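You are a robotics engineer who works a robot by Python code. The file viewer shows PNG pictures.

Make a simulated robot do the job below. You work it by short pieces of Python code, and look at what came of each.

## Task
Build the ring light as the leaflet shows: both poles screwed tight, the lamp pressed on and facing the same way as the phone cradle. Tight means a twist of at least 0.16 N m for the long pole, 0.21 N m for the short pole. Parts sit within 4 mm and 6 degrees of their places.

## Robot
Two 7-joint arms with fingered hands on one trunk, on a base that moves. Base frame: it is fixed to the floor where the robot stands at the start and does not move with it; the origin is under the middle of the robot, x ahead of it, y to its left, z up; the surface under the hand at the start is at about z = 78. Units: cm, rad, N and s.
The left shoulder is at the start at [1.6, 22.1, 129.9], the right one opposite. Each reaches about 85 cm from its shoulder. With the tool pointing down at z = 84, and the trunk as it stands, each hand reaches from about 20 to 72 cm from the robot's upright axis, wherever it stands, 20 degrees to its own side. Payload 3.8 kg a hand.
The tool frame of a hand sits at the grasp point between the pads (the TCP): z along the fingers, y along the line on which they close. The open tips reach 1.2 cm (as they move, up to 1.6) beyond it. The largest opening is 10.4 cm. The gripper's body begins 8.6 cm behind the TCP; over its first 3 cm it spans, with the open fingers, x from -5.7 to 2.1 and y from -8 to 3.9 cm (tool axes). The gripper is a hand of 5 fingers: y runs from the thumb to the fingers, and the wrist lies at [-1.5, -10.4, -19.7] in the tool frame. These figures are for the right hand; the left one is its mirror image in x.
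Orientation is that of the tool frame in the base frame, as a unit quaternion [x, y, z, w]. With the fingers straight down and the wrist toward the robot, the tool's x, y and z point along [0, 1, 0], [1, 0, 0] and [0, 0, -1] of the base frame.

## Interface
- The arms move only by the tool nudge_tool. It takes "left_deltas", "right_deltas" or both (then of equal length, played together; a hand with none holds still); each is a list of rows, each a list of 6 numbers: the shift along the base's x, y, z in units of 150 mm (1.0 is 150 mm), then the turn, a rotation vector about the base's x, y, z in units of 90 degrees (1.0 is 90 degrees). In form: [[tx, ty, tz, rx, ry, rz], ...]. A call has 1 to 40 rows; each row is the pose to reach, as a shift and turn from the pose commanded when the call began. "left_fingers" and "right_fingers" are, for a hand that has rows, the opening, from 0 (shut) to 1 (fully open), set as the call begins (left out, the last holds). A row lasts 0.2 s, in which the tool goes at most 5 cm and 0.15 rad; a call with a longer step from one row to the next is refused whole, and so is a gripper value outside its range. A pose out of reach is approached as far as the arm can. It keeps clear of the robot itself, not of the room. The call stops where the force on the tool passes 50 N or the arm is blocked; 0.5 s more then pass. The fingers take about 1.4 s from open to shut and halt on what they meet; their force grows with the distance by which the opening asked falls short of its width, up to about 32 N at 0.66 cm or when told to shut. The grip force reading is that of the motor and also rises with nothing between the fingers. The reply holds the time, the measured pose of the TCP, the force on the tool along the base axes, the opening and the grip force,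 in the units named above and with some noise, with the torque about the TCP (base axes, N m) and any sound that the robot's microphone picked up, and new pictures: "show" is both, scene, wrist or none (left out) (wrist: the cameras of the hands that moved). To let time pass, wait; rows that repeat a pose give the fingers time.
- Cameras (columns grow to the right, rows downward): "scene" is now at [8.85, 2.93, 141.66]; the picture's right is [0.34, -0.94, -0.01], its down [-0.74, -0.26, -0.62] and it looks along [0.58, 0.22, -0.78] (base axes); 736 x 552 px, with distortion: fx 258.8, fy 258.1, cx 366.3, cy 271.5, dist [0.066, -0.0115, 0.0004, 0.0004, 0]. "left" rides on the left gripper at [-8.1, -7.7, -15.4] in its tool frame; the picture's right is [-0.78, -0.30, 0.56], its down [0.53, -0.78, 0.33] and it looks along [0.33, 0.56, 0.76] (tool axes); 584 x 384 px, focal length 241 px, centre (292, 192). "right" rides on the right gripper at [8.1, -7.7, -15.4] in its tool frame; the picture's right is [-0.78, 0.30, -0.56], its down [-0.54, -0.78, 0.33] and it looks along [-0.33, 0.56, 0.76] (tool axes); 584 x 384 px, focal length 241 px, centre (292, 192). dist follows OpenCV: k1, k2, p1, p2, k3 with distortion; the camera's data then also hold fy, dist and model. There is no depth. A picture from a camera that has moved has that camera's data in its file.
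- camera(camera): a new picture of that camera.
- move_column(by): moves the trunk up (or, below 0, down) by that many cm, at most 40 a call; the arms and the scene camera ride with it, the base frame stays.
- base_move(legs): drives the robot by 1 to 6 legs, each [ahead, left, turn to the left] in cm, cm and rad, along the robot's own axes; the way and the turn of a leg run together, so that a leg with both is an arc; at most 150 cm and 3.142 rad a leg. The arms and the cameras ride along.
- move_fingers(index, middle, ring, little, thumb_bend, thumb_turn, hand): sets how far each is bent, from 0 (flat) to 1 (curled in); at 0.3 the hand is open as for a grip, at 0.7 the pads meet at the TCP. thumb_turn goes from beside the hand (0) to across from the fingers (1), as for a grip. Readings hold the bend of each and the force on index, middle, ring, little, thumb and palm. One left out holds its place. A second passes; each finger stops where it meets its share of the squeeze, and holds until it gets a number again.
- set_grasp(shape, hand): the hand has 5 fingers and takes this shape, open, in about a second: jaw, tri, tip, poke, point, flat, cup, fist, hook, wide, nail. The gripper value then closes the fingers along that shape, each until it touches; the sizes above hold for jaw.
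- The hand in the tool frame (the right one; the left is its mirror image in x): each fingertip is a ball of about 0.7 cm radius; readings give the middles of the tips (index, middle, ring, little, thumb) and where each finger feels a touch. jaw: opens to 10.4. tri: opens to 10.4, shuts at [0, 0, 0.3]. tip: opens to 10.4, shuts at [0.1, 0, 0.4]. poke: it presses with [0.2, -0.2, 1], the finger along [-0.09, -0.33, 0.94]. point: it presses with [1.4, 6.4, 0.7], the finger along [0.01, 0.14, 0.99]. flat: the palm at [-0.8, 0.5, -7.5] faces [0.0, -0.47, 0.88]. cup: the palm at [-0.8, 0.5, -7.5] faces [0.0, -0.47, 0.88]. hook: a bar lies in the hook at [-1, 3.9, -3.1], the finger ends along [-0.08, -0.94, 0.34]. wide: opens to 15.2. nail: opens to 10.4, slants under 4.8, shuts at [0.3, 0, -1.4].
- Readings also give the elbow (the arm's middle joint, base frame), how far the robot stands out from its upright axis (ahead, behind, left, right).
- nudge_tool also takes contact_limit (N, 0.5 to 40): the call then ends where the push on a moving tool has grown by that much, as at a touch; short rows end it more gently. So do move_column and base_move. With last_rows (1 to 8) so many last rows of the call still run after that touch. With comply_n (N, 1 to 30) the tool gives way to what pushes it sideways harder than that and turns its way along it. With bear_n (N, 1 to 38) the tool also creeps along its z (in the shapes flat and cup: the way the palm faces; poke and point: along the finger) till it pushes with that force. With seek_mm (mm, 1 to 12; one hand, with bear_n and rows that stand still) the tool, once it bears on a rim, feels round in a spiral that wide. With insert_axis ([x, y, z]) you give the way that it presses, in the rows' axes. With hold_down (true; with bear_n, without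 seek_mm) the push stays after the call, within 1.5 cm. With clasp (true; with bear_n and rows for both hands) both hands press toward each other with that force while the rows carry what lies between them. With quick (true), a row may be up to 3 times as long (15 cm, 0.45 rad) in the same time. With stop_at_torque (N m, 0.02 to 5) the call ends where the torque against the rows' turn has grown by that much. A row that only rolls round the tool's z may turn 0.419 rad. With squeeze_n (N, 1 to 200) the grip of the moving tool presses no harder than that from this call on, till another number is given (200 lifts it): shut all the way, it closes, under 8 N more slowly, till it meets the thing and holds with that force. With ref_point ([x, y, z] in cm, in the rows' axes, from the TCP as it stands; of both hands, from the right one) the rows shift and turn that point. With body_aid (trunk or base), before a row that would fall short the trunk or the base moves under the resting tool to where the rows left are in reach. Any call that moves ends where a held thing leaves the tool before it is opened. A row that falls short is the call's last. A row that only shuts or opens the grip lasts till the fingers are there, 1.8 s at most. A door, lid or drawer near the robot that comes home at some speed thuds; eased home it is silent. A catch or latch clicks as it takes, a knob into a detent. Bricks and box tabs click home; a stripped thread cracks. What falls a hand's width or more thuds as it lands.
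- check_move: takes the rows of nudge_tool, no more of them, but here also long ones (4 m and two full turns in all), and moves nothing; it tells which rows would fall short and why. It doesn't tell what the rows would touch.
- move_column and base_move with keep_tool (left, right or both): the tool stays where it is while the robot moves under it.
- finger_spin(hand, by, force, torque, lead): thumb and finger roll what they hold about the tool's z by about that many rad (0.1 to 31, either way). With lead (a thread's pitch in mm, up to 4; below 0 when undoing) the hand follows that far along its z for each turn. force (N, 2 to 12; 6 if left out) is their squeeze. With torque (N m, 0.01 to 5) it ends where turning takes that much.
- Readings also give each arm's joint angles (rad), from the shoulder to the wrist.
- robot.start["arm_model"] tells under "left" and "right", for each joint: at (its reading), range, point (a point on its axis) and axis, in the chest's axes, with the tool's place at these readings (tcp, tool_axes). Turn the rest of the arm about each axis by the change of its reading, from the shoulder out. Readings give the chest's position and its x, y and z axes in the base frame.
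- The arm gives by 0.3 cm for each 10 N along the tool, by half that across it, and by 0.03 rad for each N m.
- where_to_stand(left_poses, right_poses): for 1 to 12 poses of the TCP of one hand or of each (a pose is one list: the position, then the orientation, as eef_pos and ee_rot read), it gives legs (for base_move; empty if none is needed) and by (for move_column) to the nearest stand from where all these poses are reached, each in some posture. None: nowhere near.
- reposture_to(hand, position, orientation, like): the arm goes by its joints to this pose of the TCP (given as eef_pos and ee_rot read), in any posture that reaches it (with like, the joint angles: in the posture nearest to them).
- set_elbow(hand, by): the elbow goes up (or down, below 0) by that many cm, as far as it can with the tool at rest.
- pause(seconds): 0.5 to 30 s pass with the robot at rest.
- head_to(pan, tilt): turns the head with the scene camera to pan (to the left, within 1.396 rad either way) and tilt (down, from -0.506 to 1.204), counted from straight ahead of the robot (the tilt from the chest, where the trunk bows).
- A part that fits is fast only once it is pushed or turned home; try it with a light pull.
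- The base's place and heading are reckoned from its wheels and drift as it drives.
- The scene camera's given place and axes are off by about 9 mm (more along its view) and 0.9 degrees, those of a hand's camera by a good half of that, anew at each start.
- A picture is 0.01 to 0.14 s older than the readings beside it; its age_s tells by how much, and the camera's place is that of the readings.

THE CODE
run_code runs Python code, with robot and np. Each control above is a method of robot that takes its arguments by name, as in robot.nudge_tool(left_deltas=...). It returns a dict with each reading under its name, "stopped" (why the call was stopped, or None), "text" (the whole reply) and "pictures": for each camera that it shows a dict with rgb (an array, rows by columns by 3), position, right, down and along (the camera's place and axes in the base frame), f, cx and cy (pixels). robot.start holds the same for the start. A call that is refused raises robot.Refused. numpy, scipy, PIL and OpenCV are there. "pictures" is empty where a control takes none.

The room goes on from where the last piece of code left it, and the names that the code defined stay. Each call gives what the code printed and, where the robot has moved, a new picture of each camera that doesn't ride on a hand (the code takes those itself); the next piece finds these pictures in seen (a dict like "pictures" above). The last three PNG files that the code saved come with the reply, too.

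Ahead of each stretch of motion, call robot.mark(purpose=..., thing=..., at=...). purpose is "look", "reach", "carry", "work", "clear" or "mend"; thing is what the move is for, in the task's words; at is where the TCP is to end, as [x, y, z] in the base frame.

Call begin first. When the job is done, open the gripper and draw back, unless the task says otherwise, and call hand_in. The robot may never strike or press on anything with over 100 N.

Request:
begin()

```text
The code runs in /workdir/runs/start0.
time_s: 0.0
left_eef_pos: [32.77, 49.82, 102.64]
left_ee_rot: [0.707, 0.707, 0.001, 0.0]
left_wrist_force: [-0.5, 0.2, -0.4]
left_torque: [0.02, 0.02, 0.01]
left_finger_gap: 10.39
left_grip_force: 0.1
left_shape: jaw
left_bend: [0.3, 0.3, 0.3, 0.3, 0.3, 0.97]
left_finger forces: [0.0, 0.0, 0.1, 0.0, 0.1, 0.0]
left_fingertips: [[-0.63, 5.74, 0.3], [1.09, 5.92, 0.33], [2.8, 5.91, 0.0], [4.31, 5.75, -1.96], [0.01, -5.88, 0.16]]
left_joint angles: [-0.398, 0.632, 0.841, 2.077, 1.018, -1.436, -0.244]
left_elbow: [-5.52, 40.68, 108.73]
right_eef_pos: [42.74, 4.51, 110.98]
right_ee_rot: [0.707, 0.707, 0.0, 0.001]
right_wrist_force: [0.0, 0.7, -0.4]
right_torque: [-0.02, -0.01, 0.0]
right_finger_gap: 10.39
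right_grip_force: 0.0
right_shape: jaw
right_bend: [0.3, 0.3, 0.3, 0.3, 0.3, 0.97]
right_finger forces: [0.1, 0.1, 0.0, 0.0, 0.1, 0.0]
right_fingertips: [[0.63, 5.77, 0.26], [-1.11, 5.97, 0.43], [-2.77, 5.93, -0.05], [-4.31, 5.66, -1.91], [0.03, -5.88, 0.23]]
right_joint angles: [0.67, -0.072, -0.759, 1.955, -0.056, -2.005, 0.738]
right_elbow: [20.82, -17.95, 108.21]
trunk travel left (down, up): [-37.0, 8.7]
robot x, y, heading: [0.18, -0.2, -0.0]
stands out: [50.4, 32.6, 56.2, 29.2]
chest position: [-2.31, -0.01, 129.91]
chest axes: [[0.9998, 0.0, -0.0214], [0.0, 1.0, -0.0001], [0.0214, 0.0001, 0.9998]]
head pan, tilt: [0.351, 0.88]
at 0 s; pictures: scene
```

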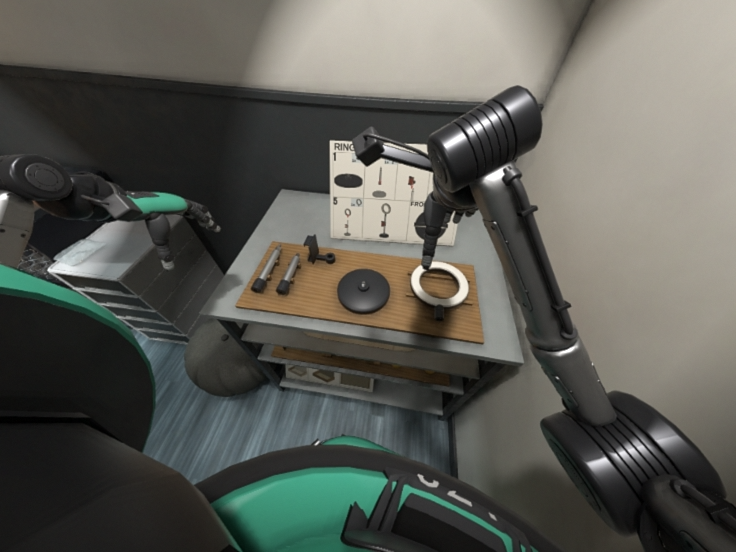

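```python
from PIL import Image
import numpy as np, cv2
print(robot.start.keys())
print(robot.start['text'] if 'text' in robot.start else '')
P={}
for c in ['scene','left','right']:
    r=robot.camera(camera=c)
    p=r['pictures'][c]; P[c]=p
    print(c,{k:v for k,v in p.items() if k!='rgb'})
    im=Image.fromarray(p['rgb'])
    if c=='scene':
        im=im.crop((200,120,540,380)).resize((1360,1040),Image.LANCZOS)
    else: im=im.resize((1168,768),Image.LANCZOS)
    im.save(f'{c}0.png')
print(robot.start['arm_model'])
```

```text
dict_keys(['stopped', 'text', 'time_s', 'left_eef_pos', 'left_ee_rot', 'left_wrist_force', 'left_torque', 'left_finger_gap', 'left_grip_force', 'left_shape', 'left_bend', 'left_finger forces', 'left_fingertips', 'left_joint angles', 'left_elbow', 'right_eef_pos', 'right_ee_rot', 'right_wrist_force', 'right_torque', 'right_finger_gap', 'right_grip_force', 'right_shape', 'right_bend', 'right_finger forces', 'right_fingertips', 'right_joint angles', 'right_elbow', 'trunk travel left (down, up)', 'robot x, y, heading', 'stands out', 'chest position', 'chest axes', 'head pan, tilt', 'pictures', 'arm_model'])
time_s: 0.0
left_eef_pos: [32.77, 49.82, 102.64]
left_ee_rot: [0.707, 0.707, 0.001, 0.0]
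left_wrist_force: [-0.5, 0.2, -0.4]
left_torque: [0.02, 0.02, 0.01]
left_finger_gap: 10.39
left_grip_force: 0.1
left_shape: jaw
left_bend: [0.3, 0.3, 0.3, 0.3, 0.3, 0.97]
left_finger forces: [0.0, 0.0, 0.1, 0.0, 0.1, 0.0]
left_fingertips: [[-0.63, 5.74, 0.3], [1.09, 5.92, 0.33], [2.8, 5.91, 0.0], [4.31, 5.75, -1.96], [0.01, -5.88, 0.16]]
left_joint angles: [-0.398, 0.632, 0.841, 2.077, 1.018, -1.436, -0.244]
left_elbow: [-5.52, 40.68, 108.73]
right_eef_pos: [42.74, 4.51, 110.98]
right_ee_rot: [0.707, 0.707, 0.0, 0.001]
right_wrist_force: [0.0, 0.7, -0.4]
right_torque: [-0.02, -0.01, 0.0]
right_finger_gap: 10.39
right_grip_force: 0.0
right_shape: jaw
right_bend: [0.3, 0.3, 0.3, 0.3, 0.3, 0.97]
right_finger forces: [0.1, 0.1, 0.0, 0.0, 0.1, 0.0]
right_fingertips: [[0.63, 5.77, 0.26], [-1.11, 5.97, 0.43], [-2.77, 5.93, -0.05], [-4.31, 5.66, -1.91], [0.03, -5.88, 0.23]]
right_joint angles: [0.67, -0.072, -0.759, 1.955, -0.056, -2.005, 0.738]
right_elbow: [20.82, -17.95, 108.21]
trunk travel left (down, up): [-37.0, 8.7]
robot x, y, heading: [0.18, -0.2, -0.0]
stands out: [50.4, 32.6, 56.2, 29.2]
chest position: [-2.31, -0.01, 129.91]
chest axes: [[0.9998, 0.0, -0.0214], [0.0, 1.0, -0.0001], [0.0214, 0.0001, 0.9998]]
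head pan, tilt: [0.351, 0.88]
scene {'position': array([  8.85,   2.93, 141.66]), 'right': array([ 0.3431, -0.9393, -0.0072]), 'down': array([-0.7371, -0.2645, -0.6218]), 'along': array([ 0.5821,  0.2187, -0.7831]), 'f': 258.8, 'cx': 366.3, 'cy': 271.5, 'fy': 258.1, 'dist': array([ 0.066 , -0.0115,  0.0004,  0.0004,  0.    ]), 'model': 'radial', 'age_s': 0.045}
left {'position': array([ 25.18,  41.86, 118.05]), 'right': array([-0.2968, -0.776 , -0.5565]), 'down': array([-0.7759,  0.5357, -0.3333]), 'along': array([ 0.5567,  0.3329, -0.7611]), 'f': 240.8, 'cx': 292.0, 'cy': 192.0, 'age_s': 0.042}
right {'position': array([ 35.12,  12.71, 126.39]), 'right': array([ 0.2962, -0.7749,  0.5583]), 'down': array([-0.7765, -0.5359, -0.3318]), 'along': array([ 0.5563, -0.3352, -0.7604]), 'f': 240.8, 'cx': 292.0, 'cy': 192.0, 'age_s': 0.038}
{'left': {'at': [-0.39828, 0.63198, 0.84125, 2.07642, 1.01788, -1.43623, -0.24452], 'range': [[-1.15192, 2.96706], [-0.40143, 2.56563], [-2.56563, 2.56563], [0.03491, 2.51327], [-2.86234, 2.86234], [-2.00713, 2.00713], [-3.00197, 3.00197]], 'point': [[3.99, 15.19, 0.03], [3.99, 22.09, 0.03], [1.24, 27.27, -6.49], [-2.83, 41.12, -21.25], [6.29, 46.03, -17.83], [24.99, 51.39, -6.92], [28.39, 51.39, -11.24]], 'axis': [[0.0, -1.0, -0.0001], [0.9218, 0.0001, -0.3877], [0.3128, -0.5909, 0.7437], [0.5345, -0.5377, -0.6521], [-0.8384, -0.24, -0.4893], [0.19, -0.9702, 0.1503], [-0.6187, 0.0006, 0.7857]], 'slides': [False, False, False, False, False, False, False], 'tcp': [35.85, 49.88, -26.41], 'tool_axes': [[0.0002, 1.0, -0.0006], [0.9998, -0.0002, 0.0213], [0.0213, -0.0006, -0.9998]]}, 'right': {'at': [0.67038, -0.07226, -0.75992, 1.95425, -0.05515, -2.00591, 0.73758], 'range': [[-1.15192, 2.96706], [-0.40143, 2.56563], [-2.56563, 2.56563], [0.03491,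 2.51327], [-2.86234, 2.86234], [-2.00713, 2.00713], [-3.00197, 3.00197]], 'point': [[3.99, -15.23, 0.02], [3.99, -22.13, 0.02], [9.42, -21.5, -6.82], [23.67, -17.99, -21.35], [28.76, -10.63, -15.12], [34.7, 2.98, 1.53], [38.1, 2.98, -2.79]], 'axis': [[0.0, -1.0, -0.0001], [-0.7835, 0.0001, -0.6214], [0.6198, 0.0723, -0.7815], [0.5722, -0.7231, 0.3869], [0.2662, 0.61, 0.7463], [0.5286, -0.7399, 0.4162], [0.6188, 0.0001, -0.7856]], 'slides': [False, False, False, False, False, False, False], 'tcp': [45.56, 4.48, -17.97], 'tool_axes': [[-0.0004, 1.0, -0.0002], [0.9998, 0.0004, 0.0214], [0.0214, -0.0002, -0.9998]]}}
at 0 s; pictures: scene0.png, left0.png, right0.png
```

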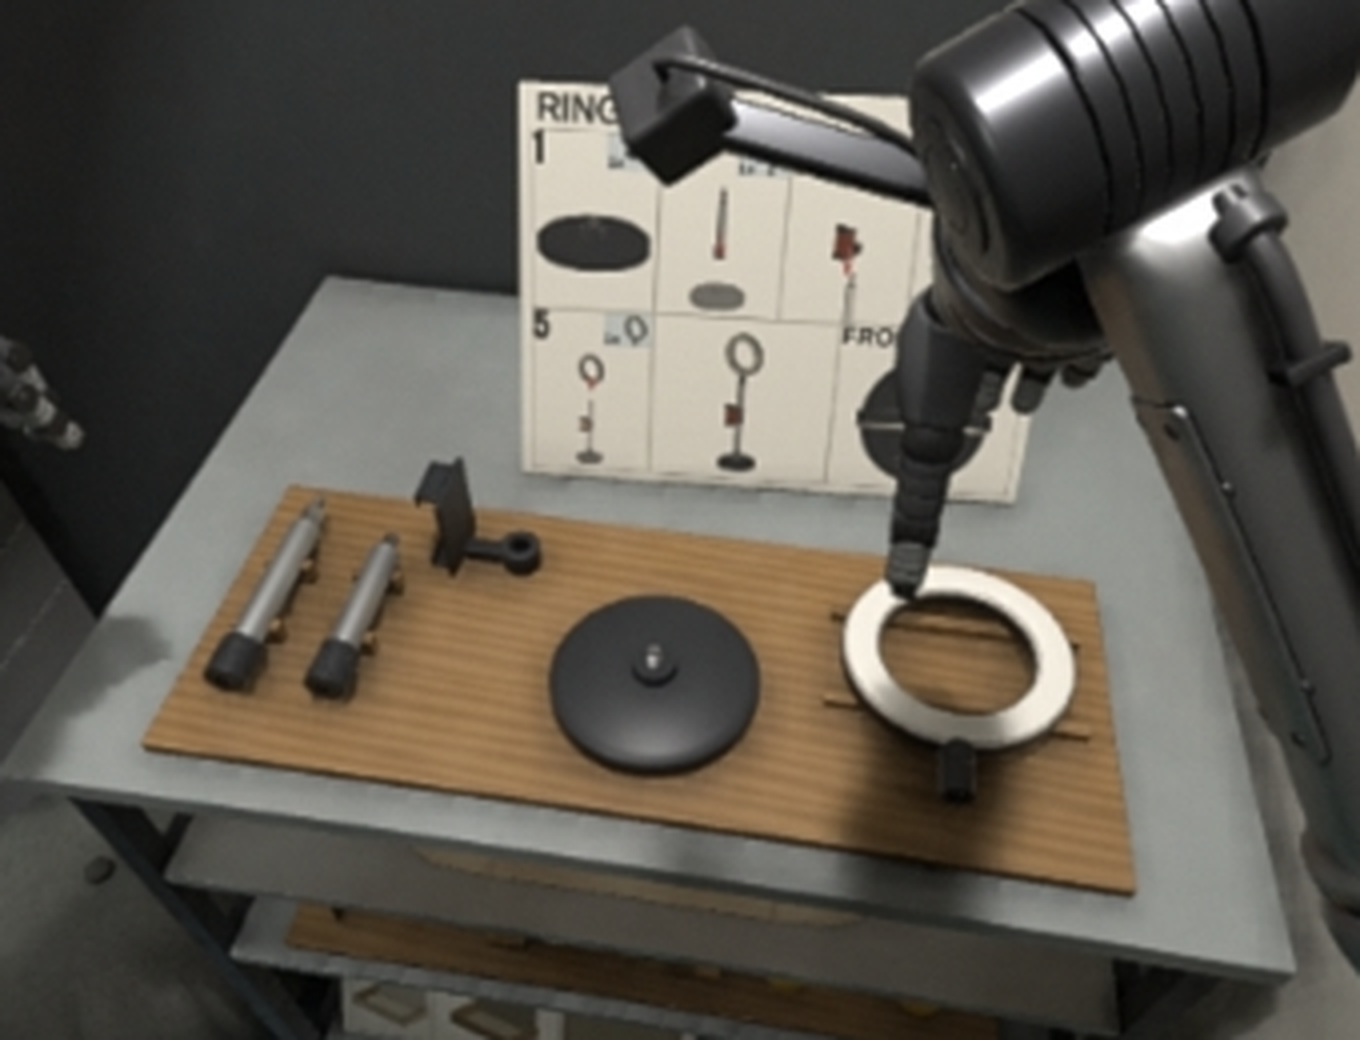

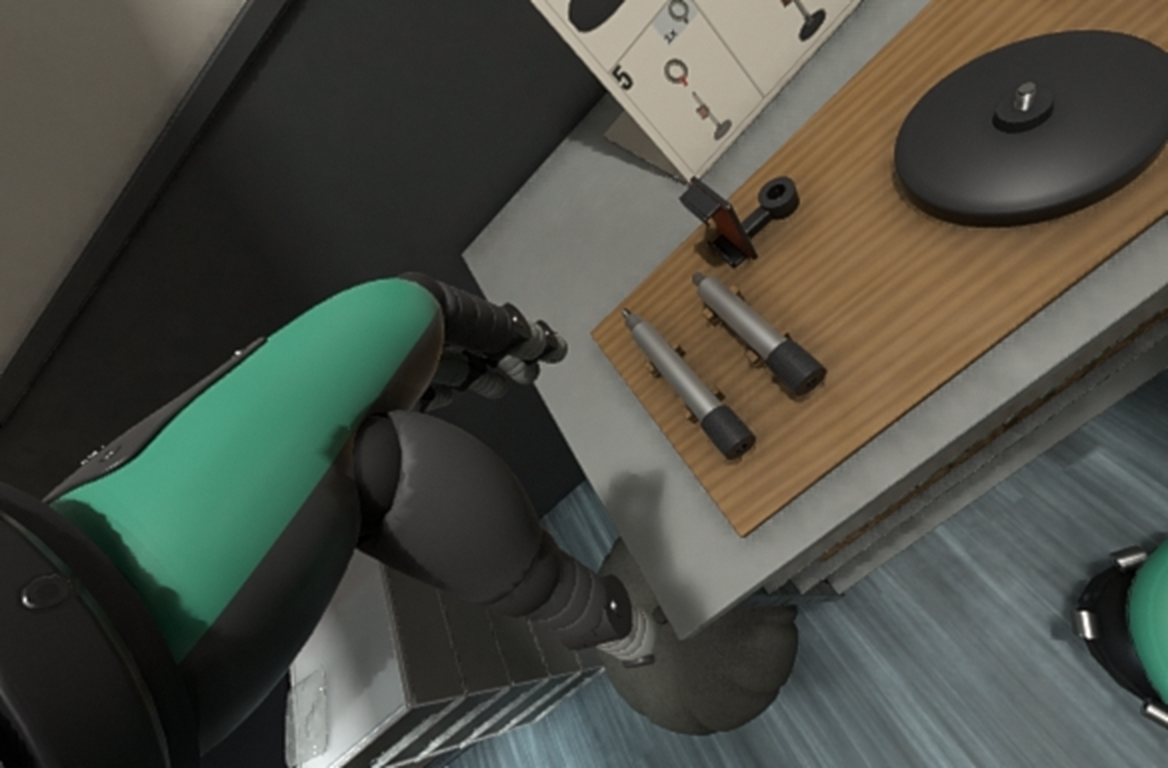

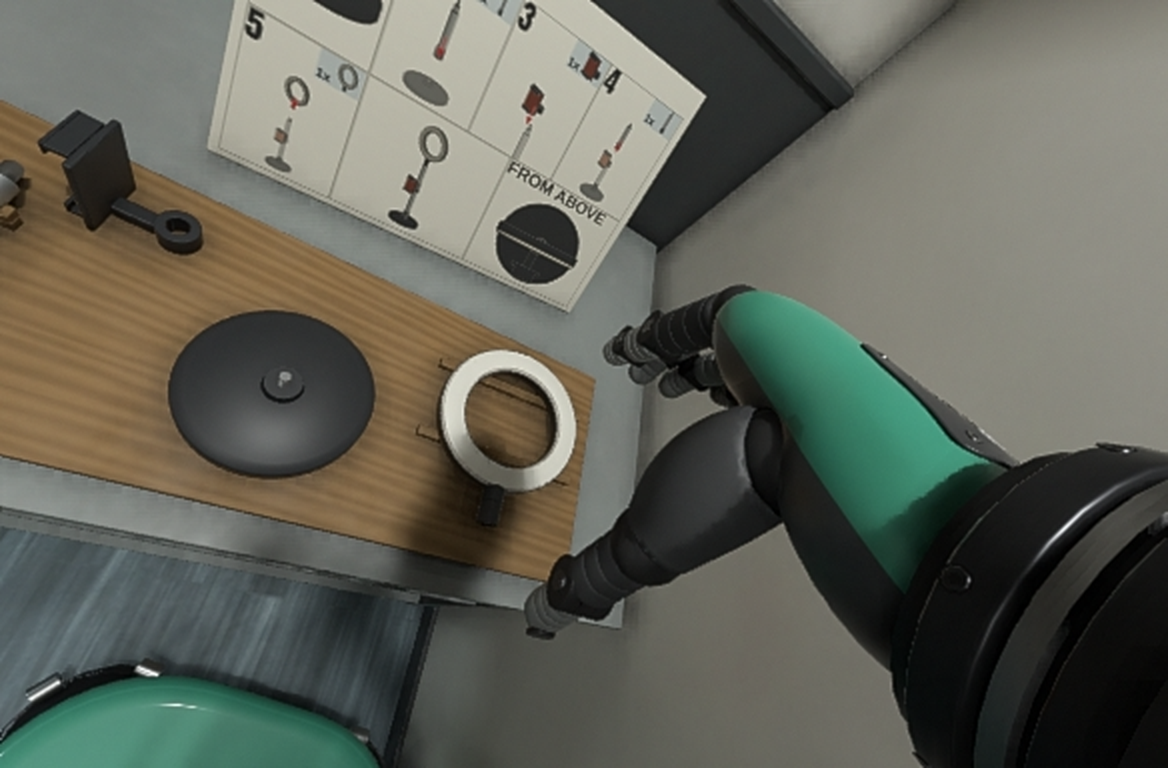

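```python
def avg(c,n=8):
    ims=[]
    for i in range(n):
        p=robot.camera(camera=c)['pictures'][c]; ims.append(p['rgb'].astype(float))
    p=dict(p); p['rgb']=np.clip(np.mean(ims,0),0,255).astype(np.uint8); return p
def crop(p,box,s,name,gamma=1.0):
    a=p['rgb'].astype(float)/255
    a=(a**gamma*255).astype(np.uint8)
    im=Image.fromarray(a).crop(box); im=im.resize((int(im.width*s),int(im.height*s)),Image.BICUBIC); im.save(name); return im
for c in ['scene','left','right']: P[c]=avg(c)
crop(P['right'],(95,0,365,165),5,'a.png')
crop(P['left'],(285,70,435,245),7,'b.png',0.7)
crop(P['right'],(0,40,310,280),4.5,'c.png',0.7)
```

```text
at 0 s; pictures: a.png, b.png, c.png
```

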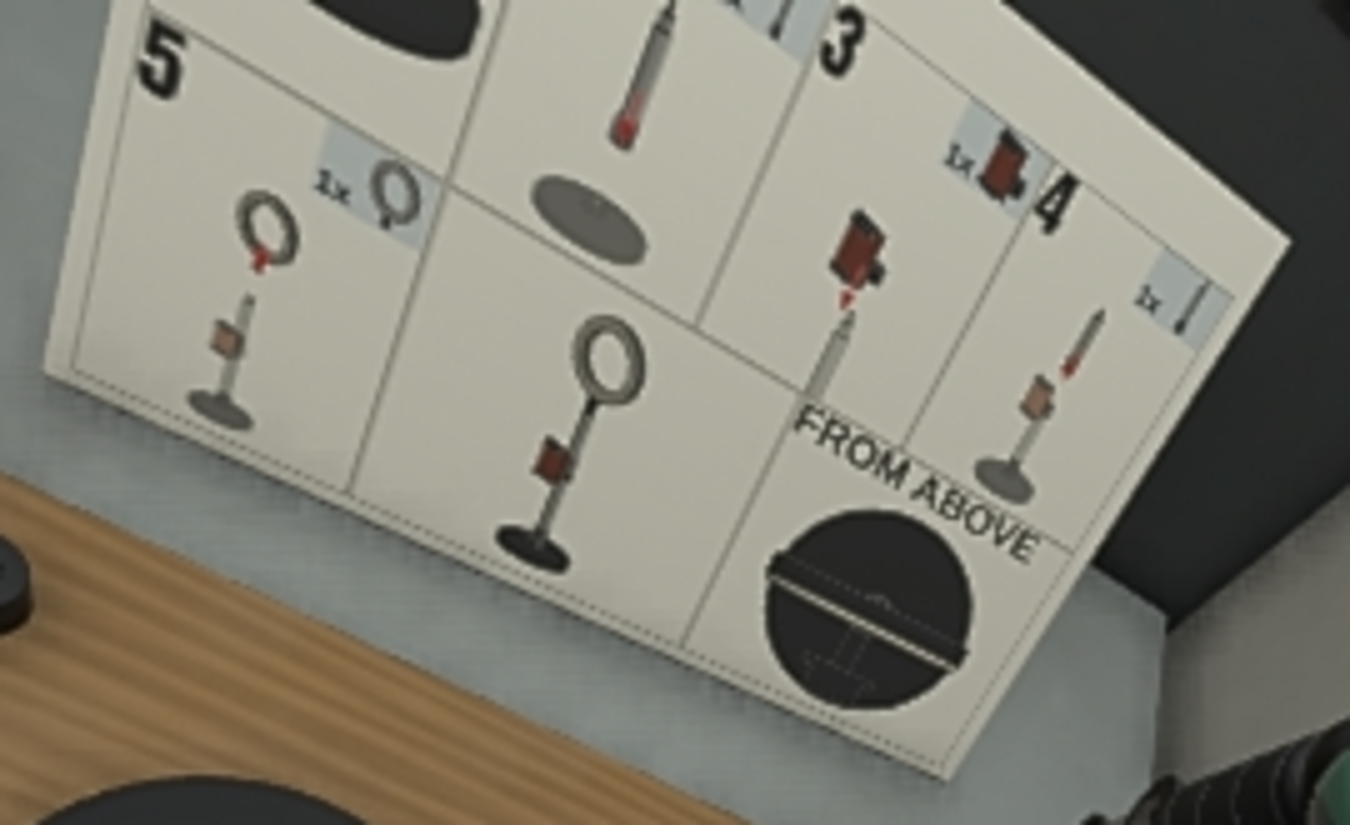

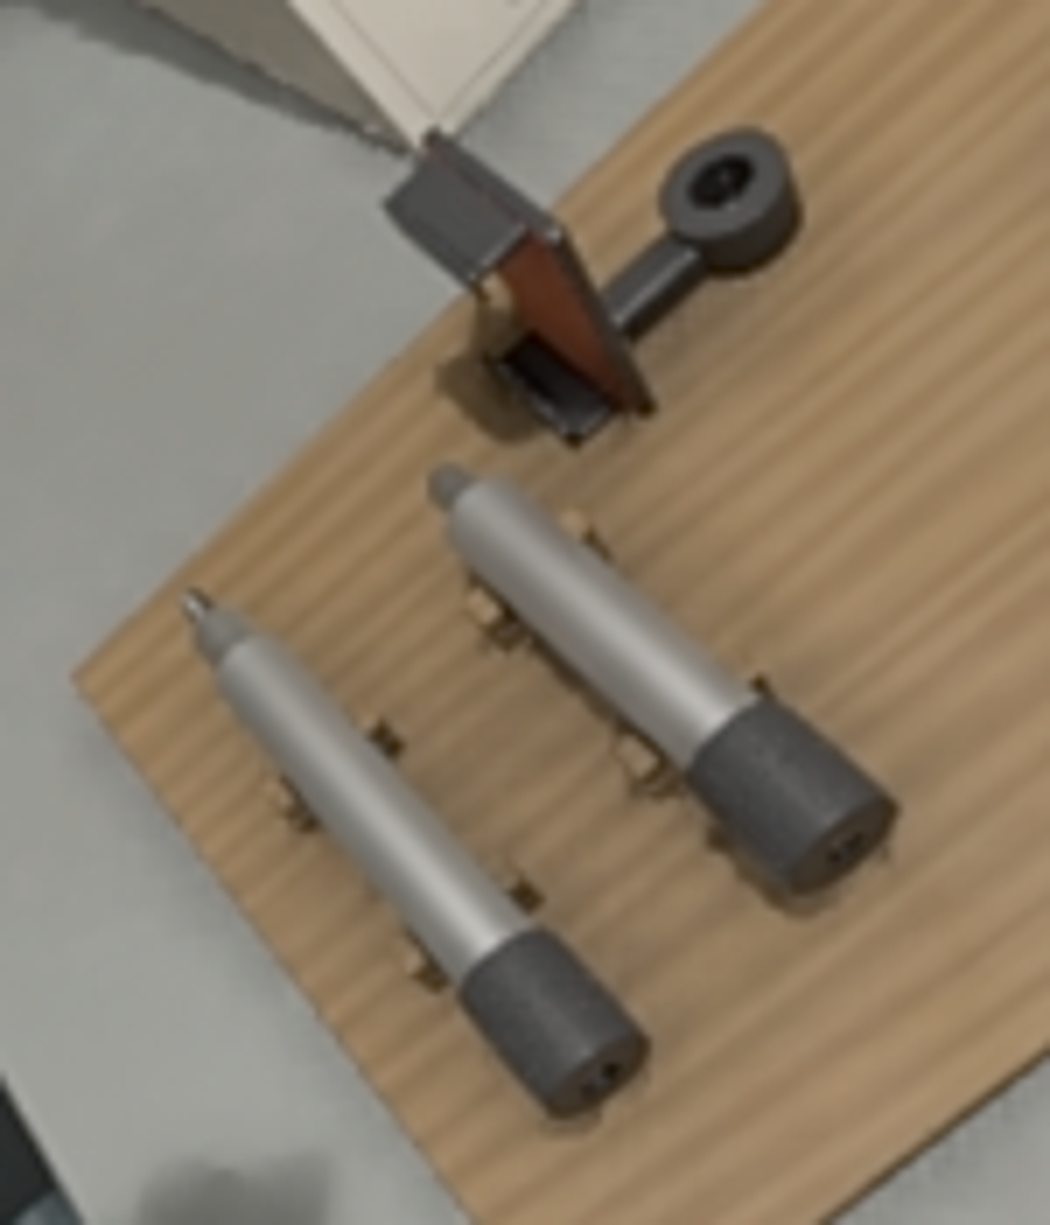

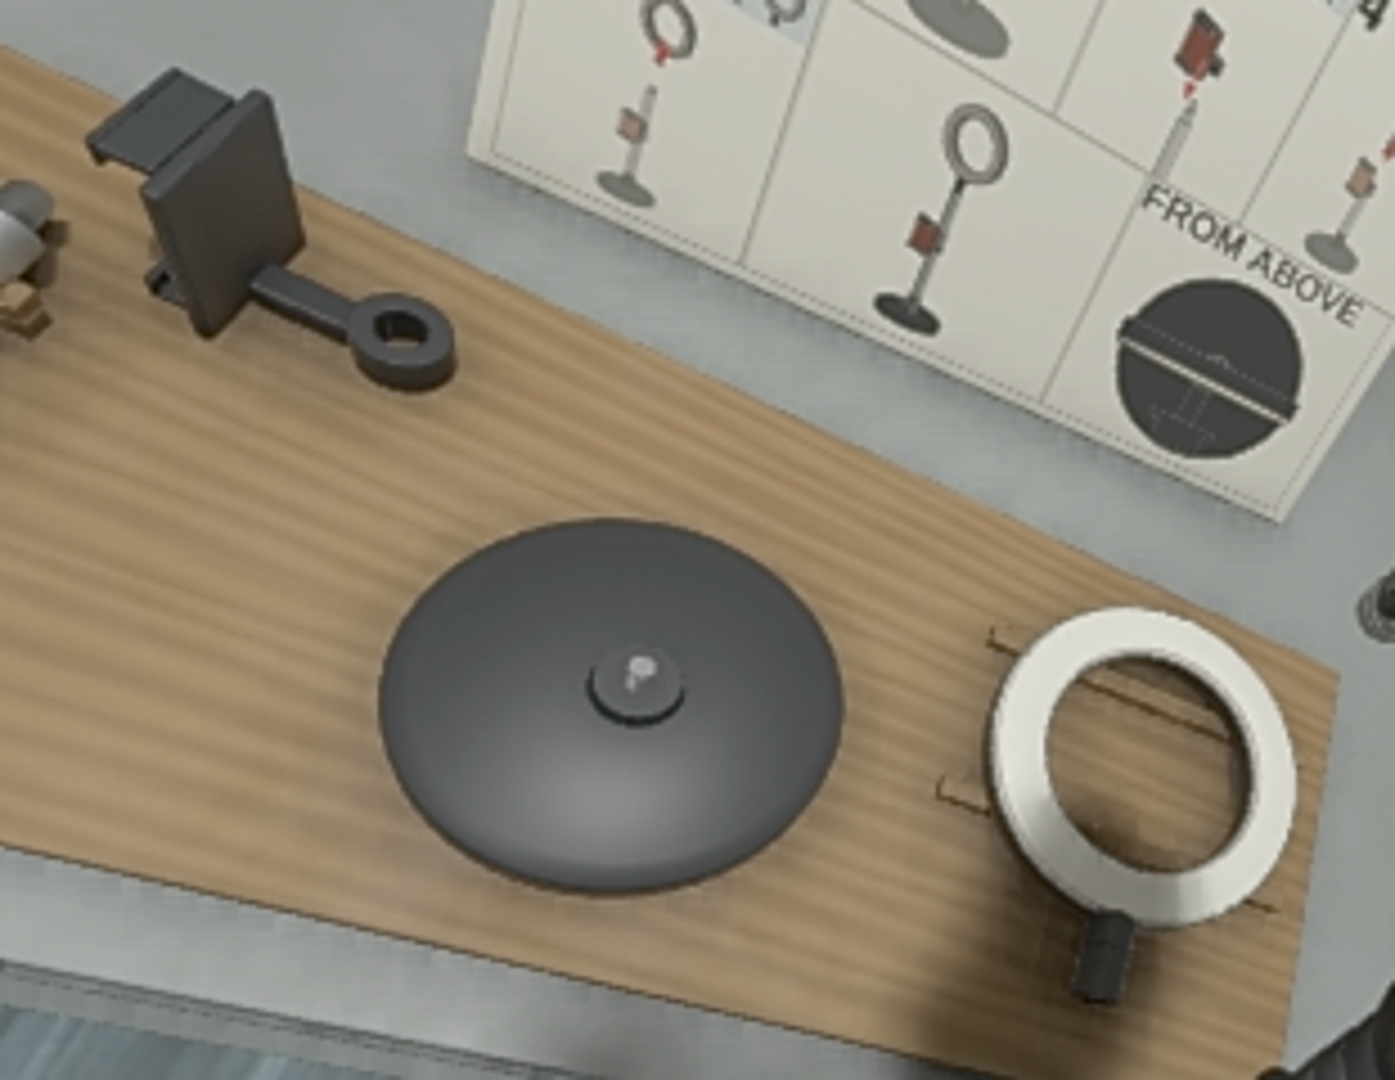

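```python
from scipy.spatial.transform import Rotation as Rot
from scipy.optimize import least_squares
from PIL import ImageDraw
np.set_printoptions(precision=3,suppress=True,linewidth=160)
def camR(p): return np.array([p['right'],p['down'],p['along']]).T
def ray(p,u,v):
    fy=p.get('fy',p['f'])
    x=(u-p['cx'])/p['f']; y=(v-p['cy'])/fy
    if 'dist' in p:
        K=np.array([[p['f'],0,p['cx']],[0,fy,p['cy']],[0,0,1.]])
        x,y=cv2.undistortPoints(np.array([[[u,v]]],float),K,np.array(p['dist'],float))[0,0]
    d=camR(p)@np.array([x,y,1.]); return np.array(p['position'],float),d/np.linalg.norm(d)
def proj(p,X):
    X=np.atleast_2d(X); c=(X-p['position'])@camR(p)
    x=c[:,0]/c[:,2]; y=c[:,1]/c[:,2]
    if 'dist' in p:
        k1,k2,p1,p2,k3=p['dist']; r2=x*x+y*y; k=1+k1*r2+k2*r2*r2+k3*r2**3
        x,y=x*k+2*p1*x*y+p2*(r2+2*x*x), y*k+p1*(r2+2*y*y)+2*p2*x*y
    return np.stack([p['f']*x+p['cx'],p.get('fy',p['f'])*y+p['cy']],1)
def onz(p,u,v,z):
    o,d=ray(p,u,v); return o+d*(z-o[2])/d[2]
def tri(obs):
    A=np.zeros((3,3));b=np.zeros(3)
    for p,u,v in obs:
        o,d=ray(p,u,v); M=np.eye(3)-np.outer(d,d); A+=M; b+=M@o
    X=np.linalg.solve(A,b)
    return X,[ (proj(p,X)[0]-[u,v]).round(1).tolist() for p,u,v in obs]
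def gcrop(p,box,s,name,gamma=0.7,step=10,pts=None,lines=None):
    im=crop(p,box,s,name,gamma); d=ImageDraw.Draw(im)
    for x in range((box[0]//step+1)*step,box[2],step):
        d.line([((x-box[0])*s,0),((x-box[0])*s,8)],fill=(255,255,0)); d.text(((x-box[0])*s+2,8),str(x),fill=(255,255,0))
    for y in range((box[1]//step+1)*step,box[3],step):
        d.line([(0,(y-box[1])*s),(8,(y-box[1])*s)],fill=(255,255,0)); d.text((10,(y-box[1])*s-5),str(y),fill=(255,255,0))
    if pts is not None:
        for q in proj(p,pts):
            x,y=(q[0]-box[0])*s,(q[1]-box[1])*s; d.ellipse([x-2,y-2,x+2,y+2],fill=(255,0,0))
    if lines is not None:
        for L in lines:
            q=(proj(p,L)-box[:2])*s; d.line([tuple(a) for a in q],fill=(0,255,0))
    im.save(name); return im
P0=dict(P)
gcrop(P['scene'],(230,220,400,330),8,'a.png')
gcrop(P['scene'],(380,240,500,350),9,'b.png')
gcrop(P['left'],(430,0,584,130),8,'c.png')
S,L,Rr=P['scene'],P['left'],P['right']
print('stud',tri([(S,363.5,282.8),(L,513.5,44.5),(Rr,142.9,187.8)]))
print('cradle ring',tri([(S,200+521/4,120+547/4),(L,285+722/7,70+180/7),(Rr,402/4.5,40+326/4.5)]))
print('board far left',tri([(S,200+292/4,120+486/4),(L,285+72/7,70+682/7)]))
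print('board near left',tri([(S,200+146/4,120+745/4),(L,745/2,536/2)]))
print('board far right',tri([(S,200+1095/4,120+582/4),(Rr,1338/4.5,40+675/4.5)]))
print('leaflet bl',tri([(S,200+523/4,120+473/4),(L,285+425/7,70+160/7),(Rr,468/4.5,40+155/4.5)]))
print('leaflet br',tri([(S,200+1016/4,120+502/4),(Rr,1280/4.5,40+522/4.5)]))
print('long tip',tri([(S,200+322/4,120+498/4),(L,285+195/7,70+597/7)]))
print('long end',tri([(S,200+224/4,120+679/4),(L,285+600/7,70+1078/7)]))
print('short tip',tri([(S,200+392/4,120+538/4),(L,285+445/7,70+478/7)]))
print('short end',tri([(S,200+324/4,120+688/4),(L,285+845/7,70+850/7)]))
print('lamp end',tri([(S,200+958/4,120+795/4),(Rr,1096/4.5,40+995/4.5)]))
print('lamp ctr',tri([(S,200+959/4,120+655/4),(Rr,1146/4.5,40+765/4.5)]))
```

```text
stud (array([49.848, 18.759, 82.612]), [[1.5, -3.2], [-0.3, 3.8], [-2.1, 3.3]])
cradle ring (array([58.179, 33.379, 79.557]), [[1.4, -3.1], [1.6, 3.3], [-2.3, 1.6]])
board far left (array([58.956, 56.29 , 77.637]), [[0.1, -2.1], [2.3, 2.4]])
board near left (array([33.018, 51.479, 76.893]), [[1.4, -1.3], [0.7, 3.2]])
board far right (array([ 75.025, -11.629,  73.354]), [[1.2, -1.2], [-1.7, 0.8]])
leaflet bl (array([68.633, 38.456, 76.705]), [[1.2, -2.9], [2.6, 3.1], [-2.3, -0.0]])
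leaflet br (array([83.98 , -4.165, 71.924]), [[1.1, -1.3], [-1.7, 0.9]])
long tip (array([56.263, 50.726, 80.631]), [[0.2, -2.2], [2.5, 2.6]])
long end (array([38.445, 47.762, 79.764]), [[1.1, -1.6], [1.3, 3.2]])
short tip (array([54.431, 43.189, 80.55 ]), [[0.4, -2.5], [2.8, 3.3]])
short end (array([40.175, 40.64 , 79.838]), [[1.0, -1.8], [1.8, 3.5]])
lamp end (array([49.085, -4.244, 75.92 ]), [[1.6, -0.7], [-2.2, 0.5]])
lamp ctr (array([61.331, -1.996, 75.551]), [[0.6, -0.3], [-0.9, 0.2]])
at 0 s; pictures: a.png, b.png, c.png
```

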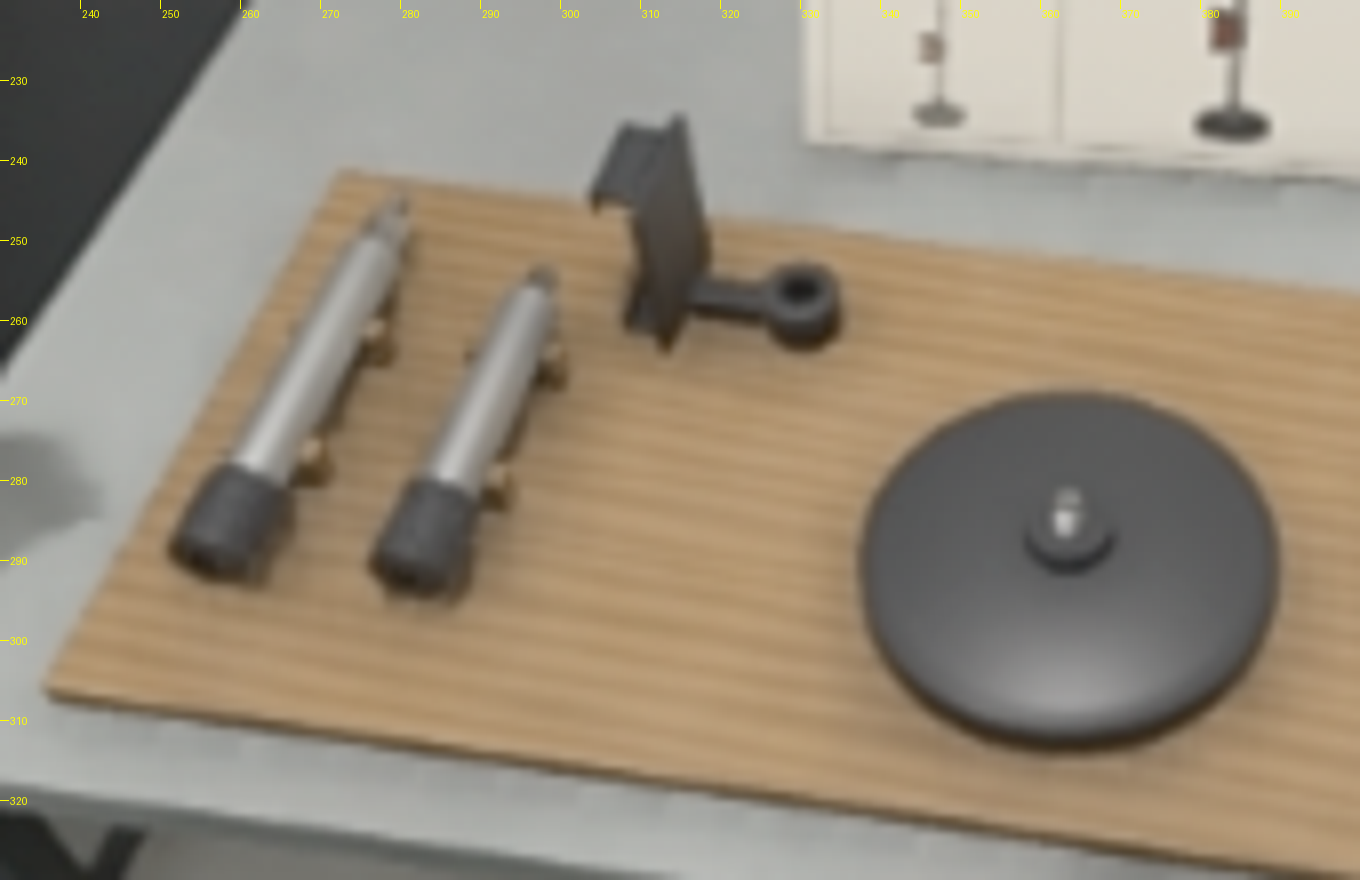

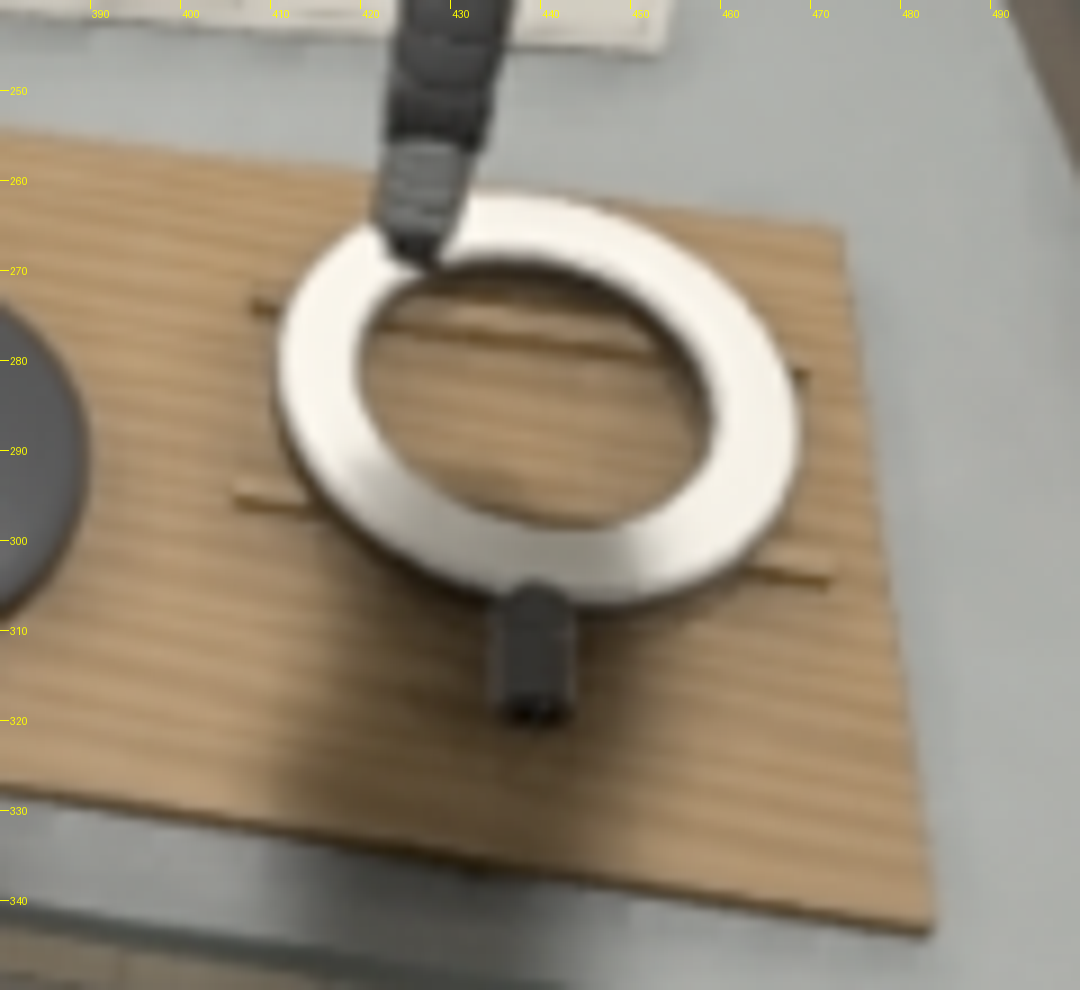

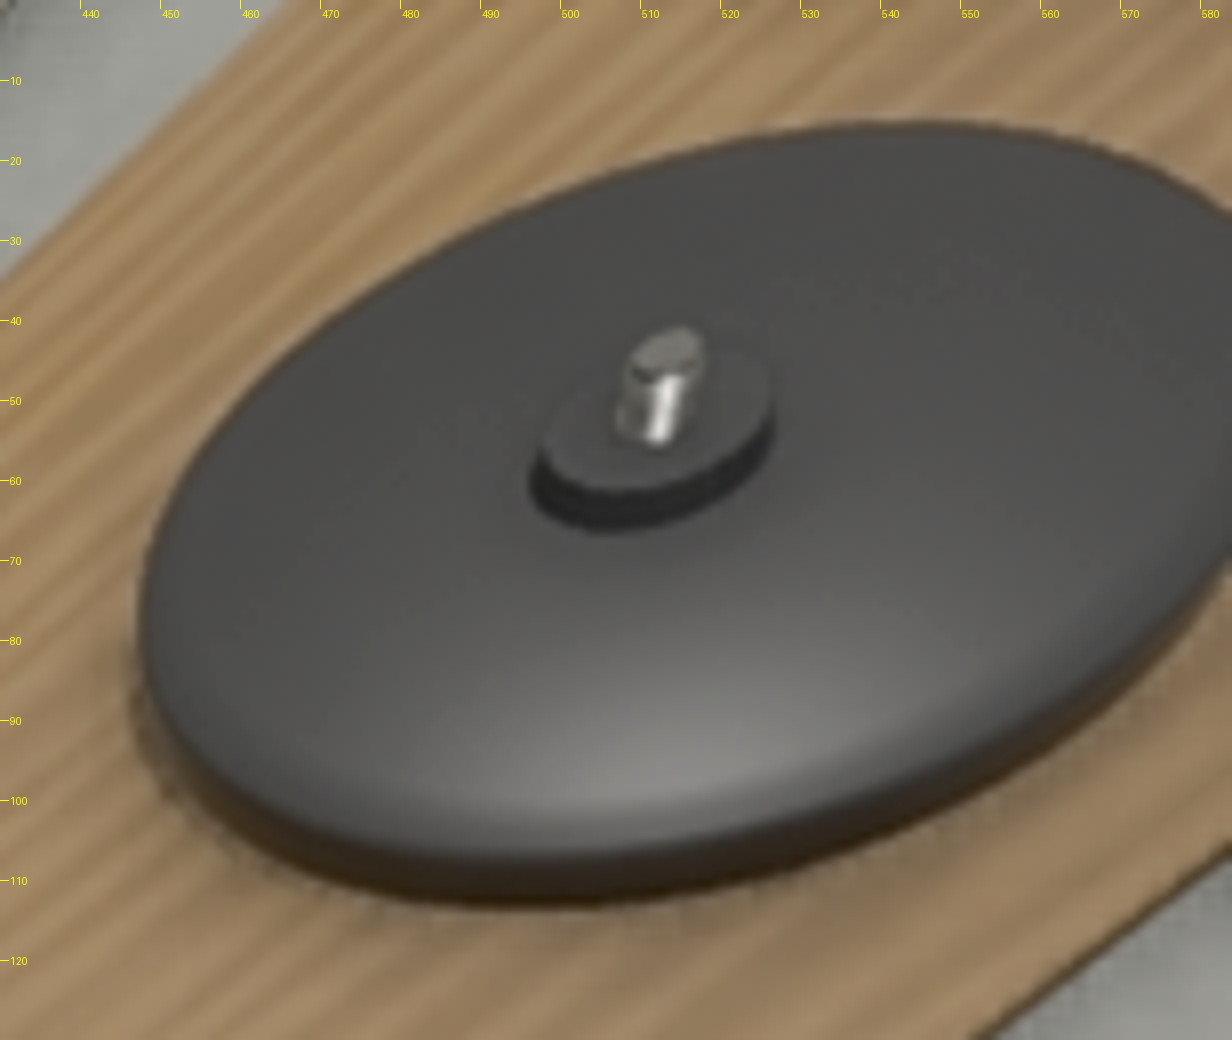

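```python
gcrop(P['scene'],(380,0,736,552),2.4,'a.png',0.7,20)
gcrop(P['scene'],(0,150,400,500),3.2,'b.png',0.6,20)
gcrop(P['right'],(150,0,584,384),3,'c.png',0.7,20)
for uv in [(447,416),(458,478)]: print('wall floor',onz(S,*uv,0))
for uv in [(200,314),(524,363),(282,189)]: print('table',onz(S,*uv,77))
for uv in [(236,306),(483.5,343.5),(473.7,265.5),(272.5,241.3)]: print('board',onz(S,*uv,78))
```

```text
wall floor [ 44.595 -23.699   0.   ]
wall floor [ 23.743 -31.126   0.   ]
table [27.161 59.255 77.   ]
table [ 43.162 -24.726  77.   ]
table [86.791 69.813 77.   ]
board [32.149 50.93  78.   ]
board [ 44.302 -15.145  78.   ]
board [ 69.884 -10.322  78.   ]
board [57.771 55.677 78.   ]
at 0 s; pictures: a.png, b.png, c.png
```

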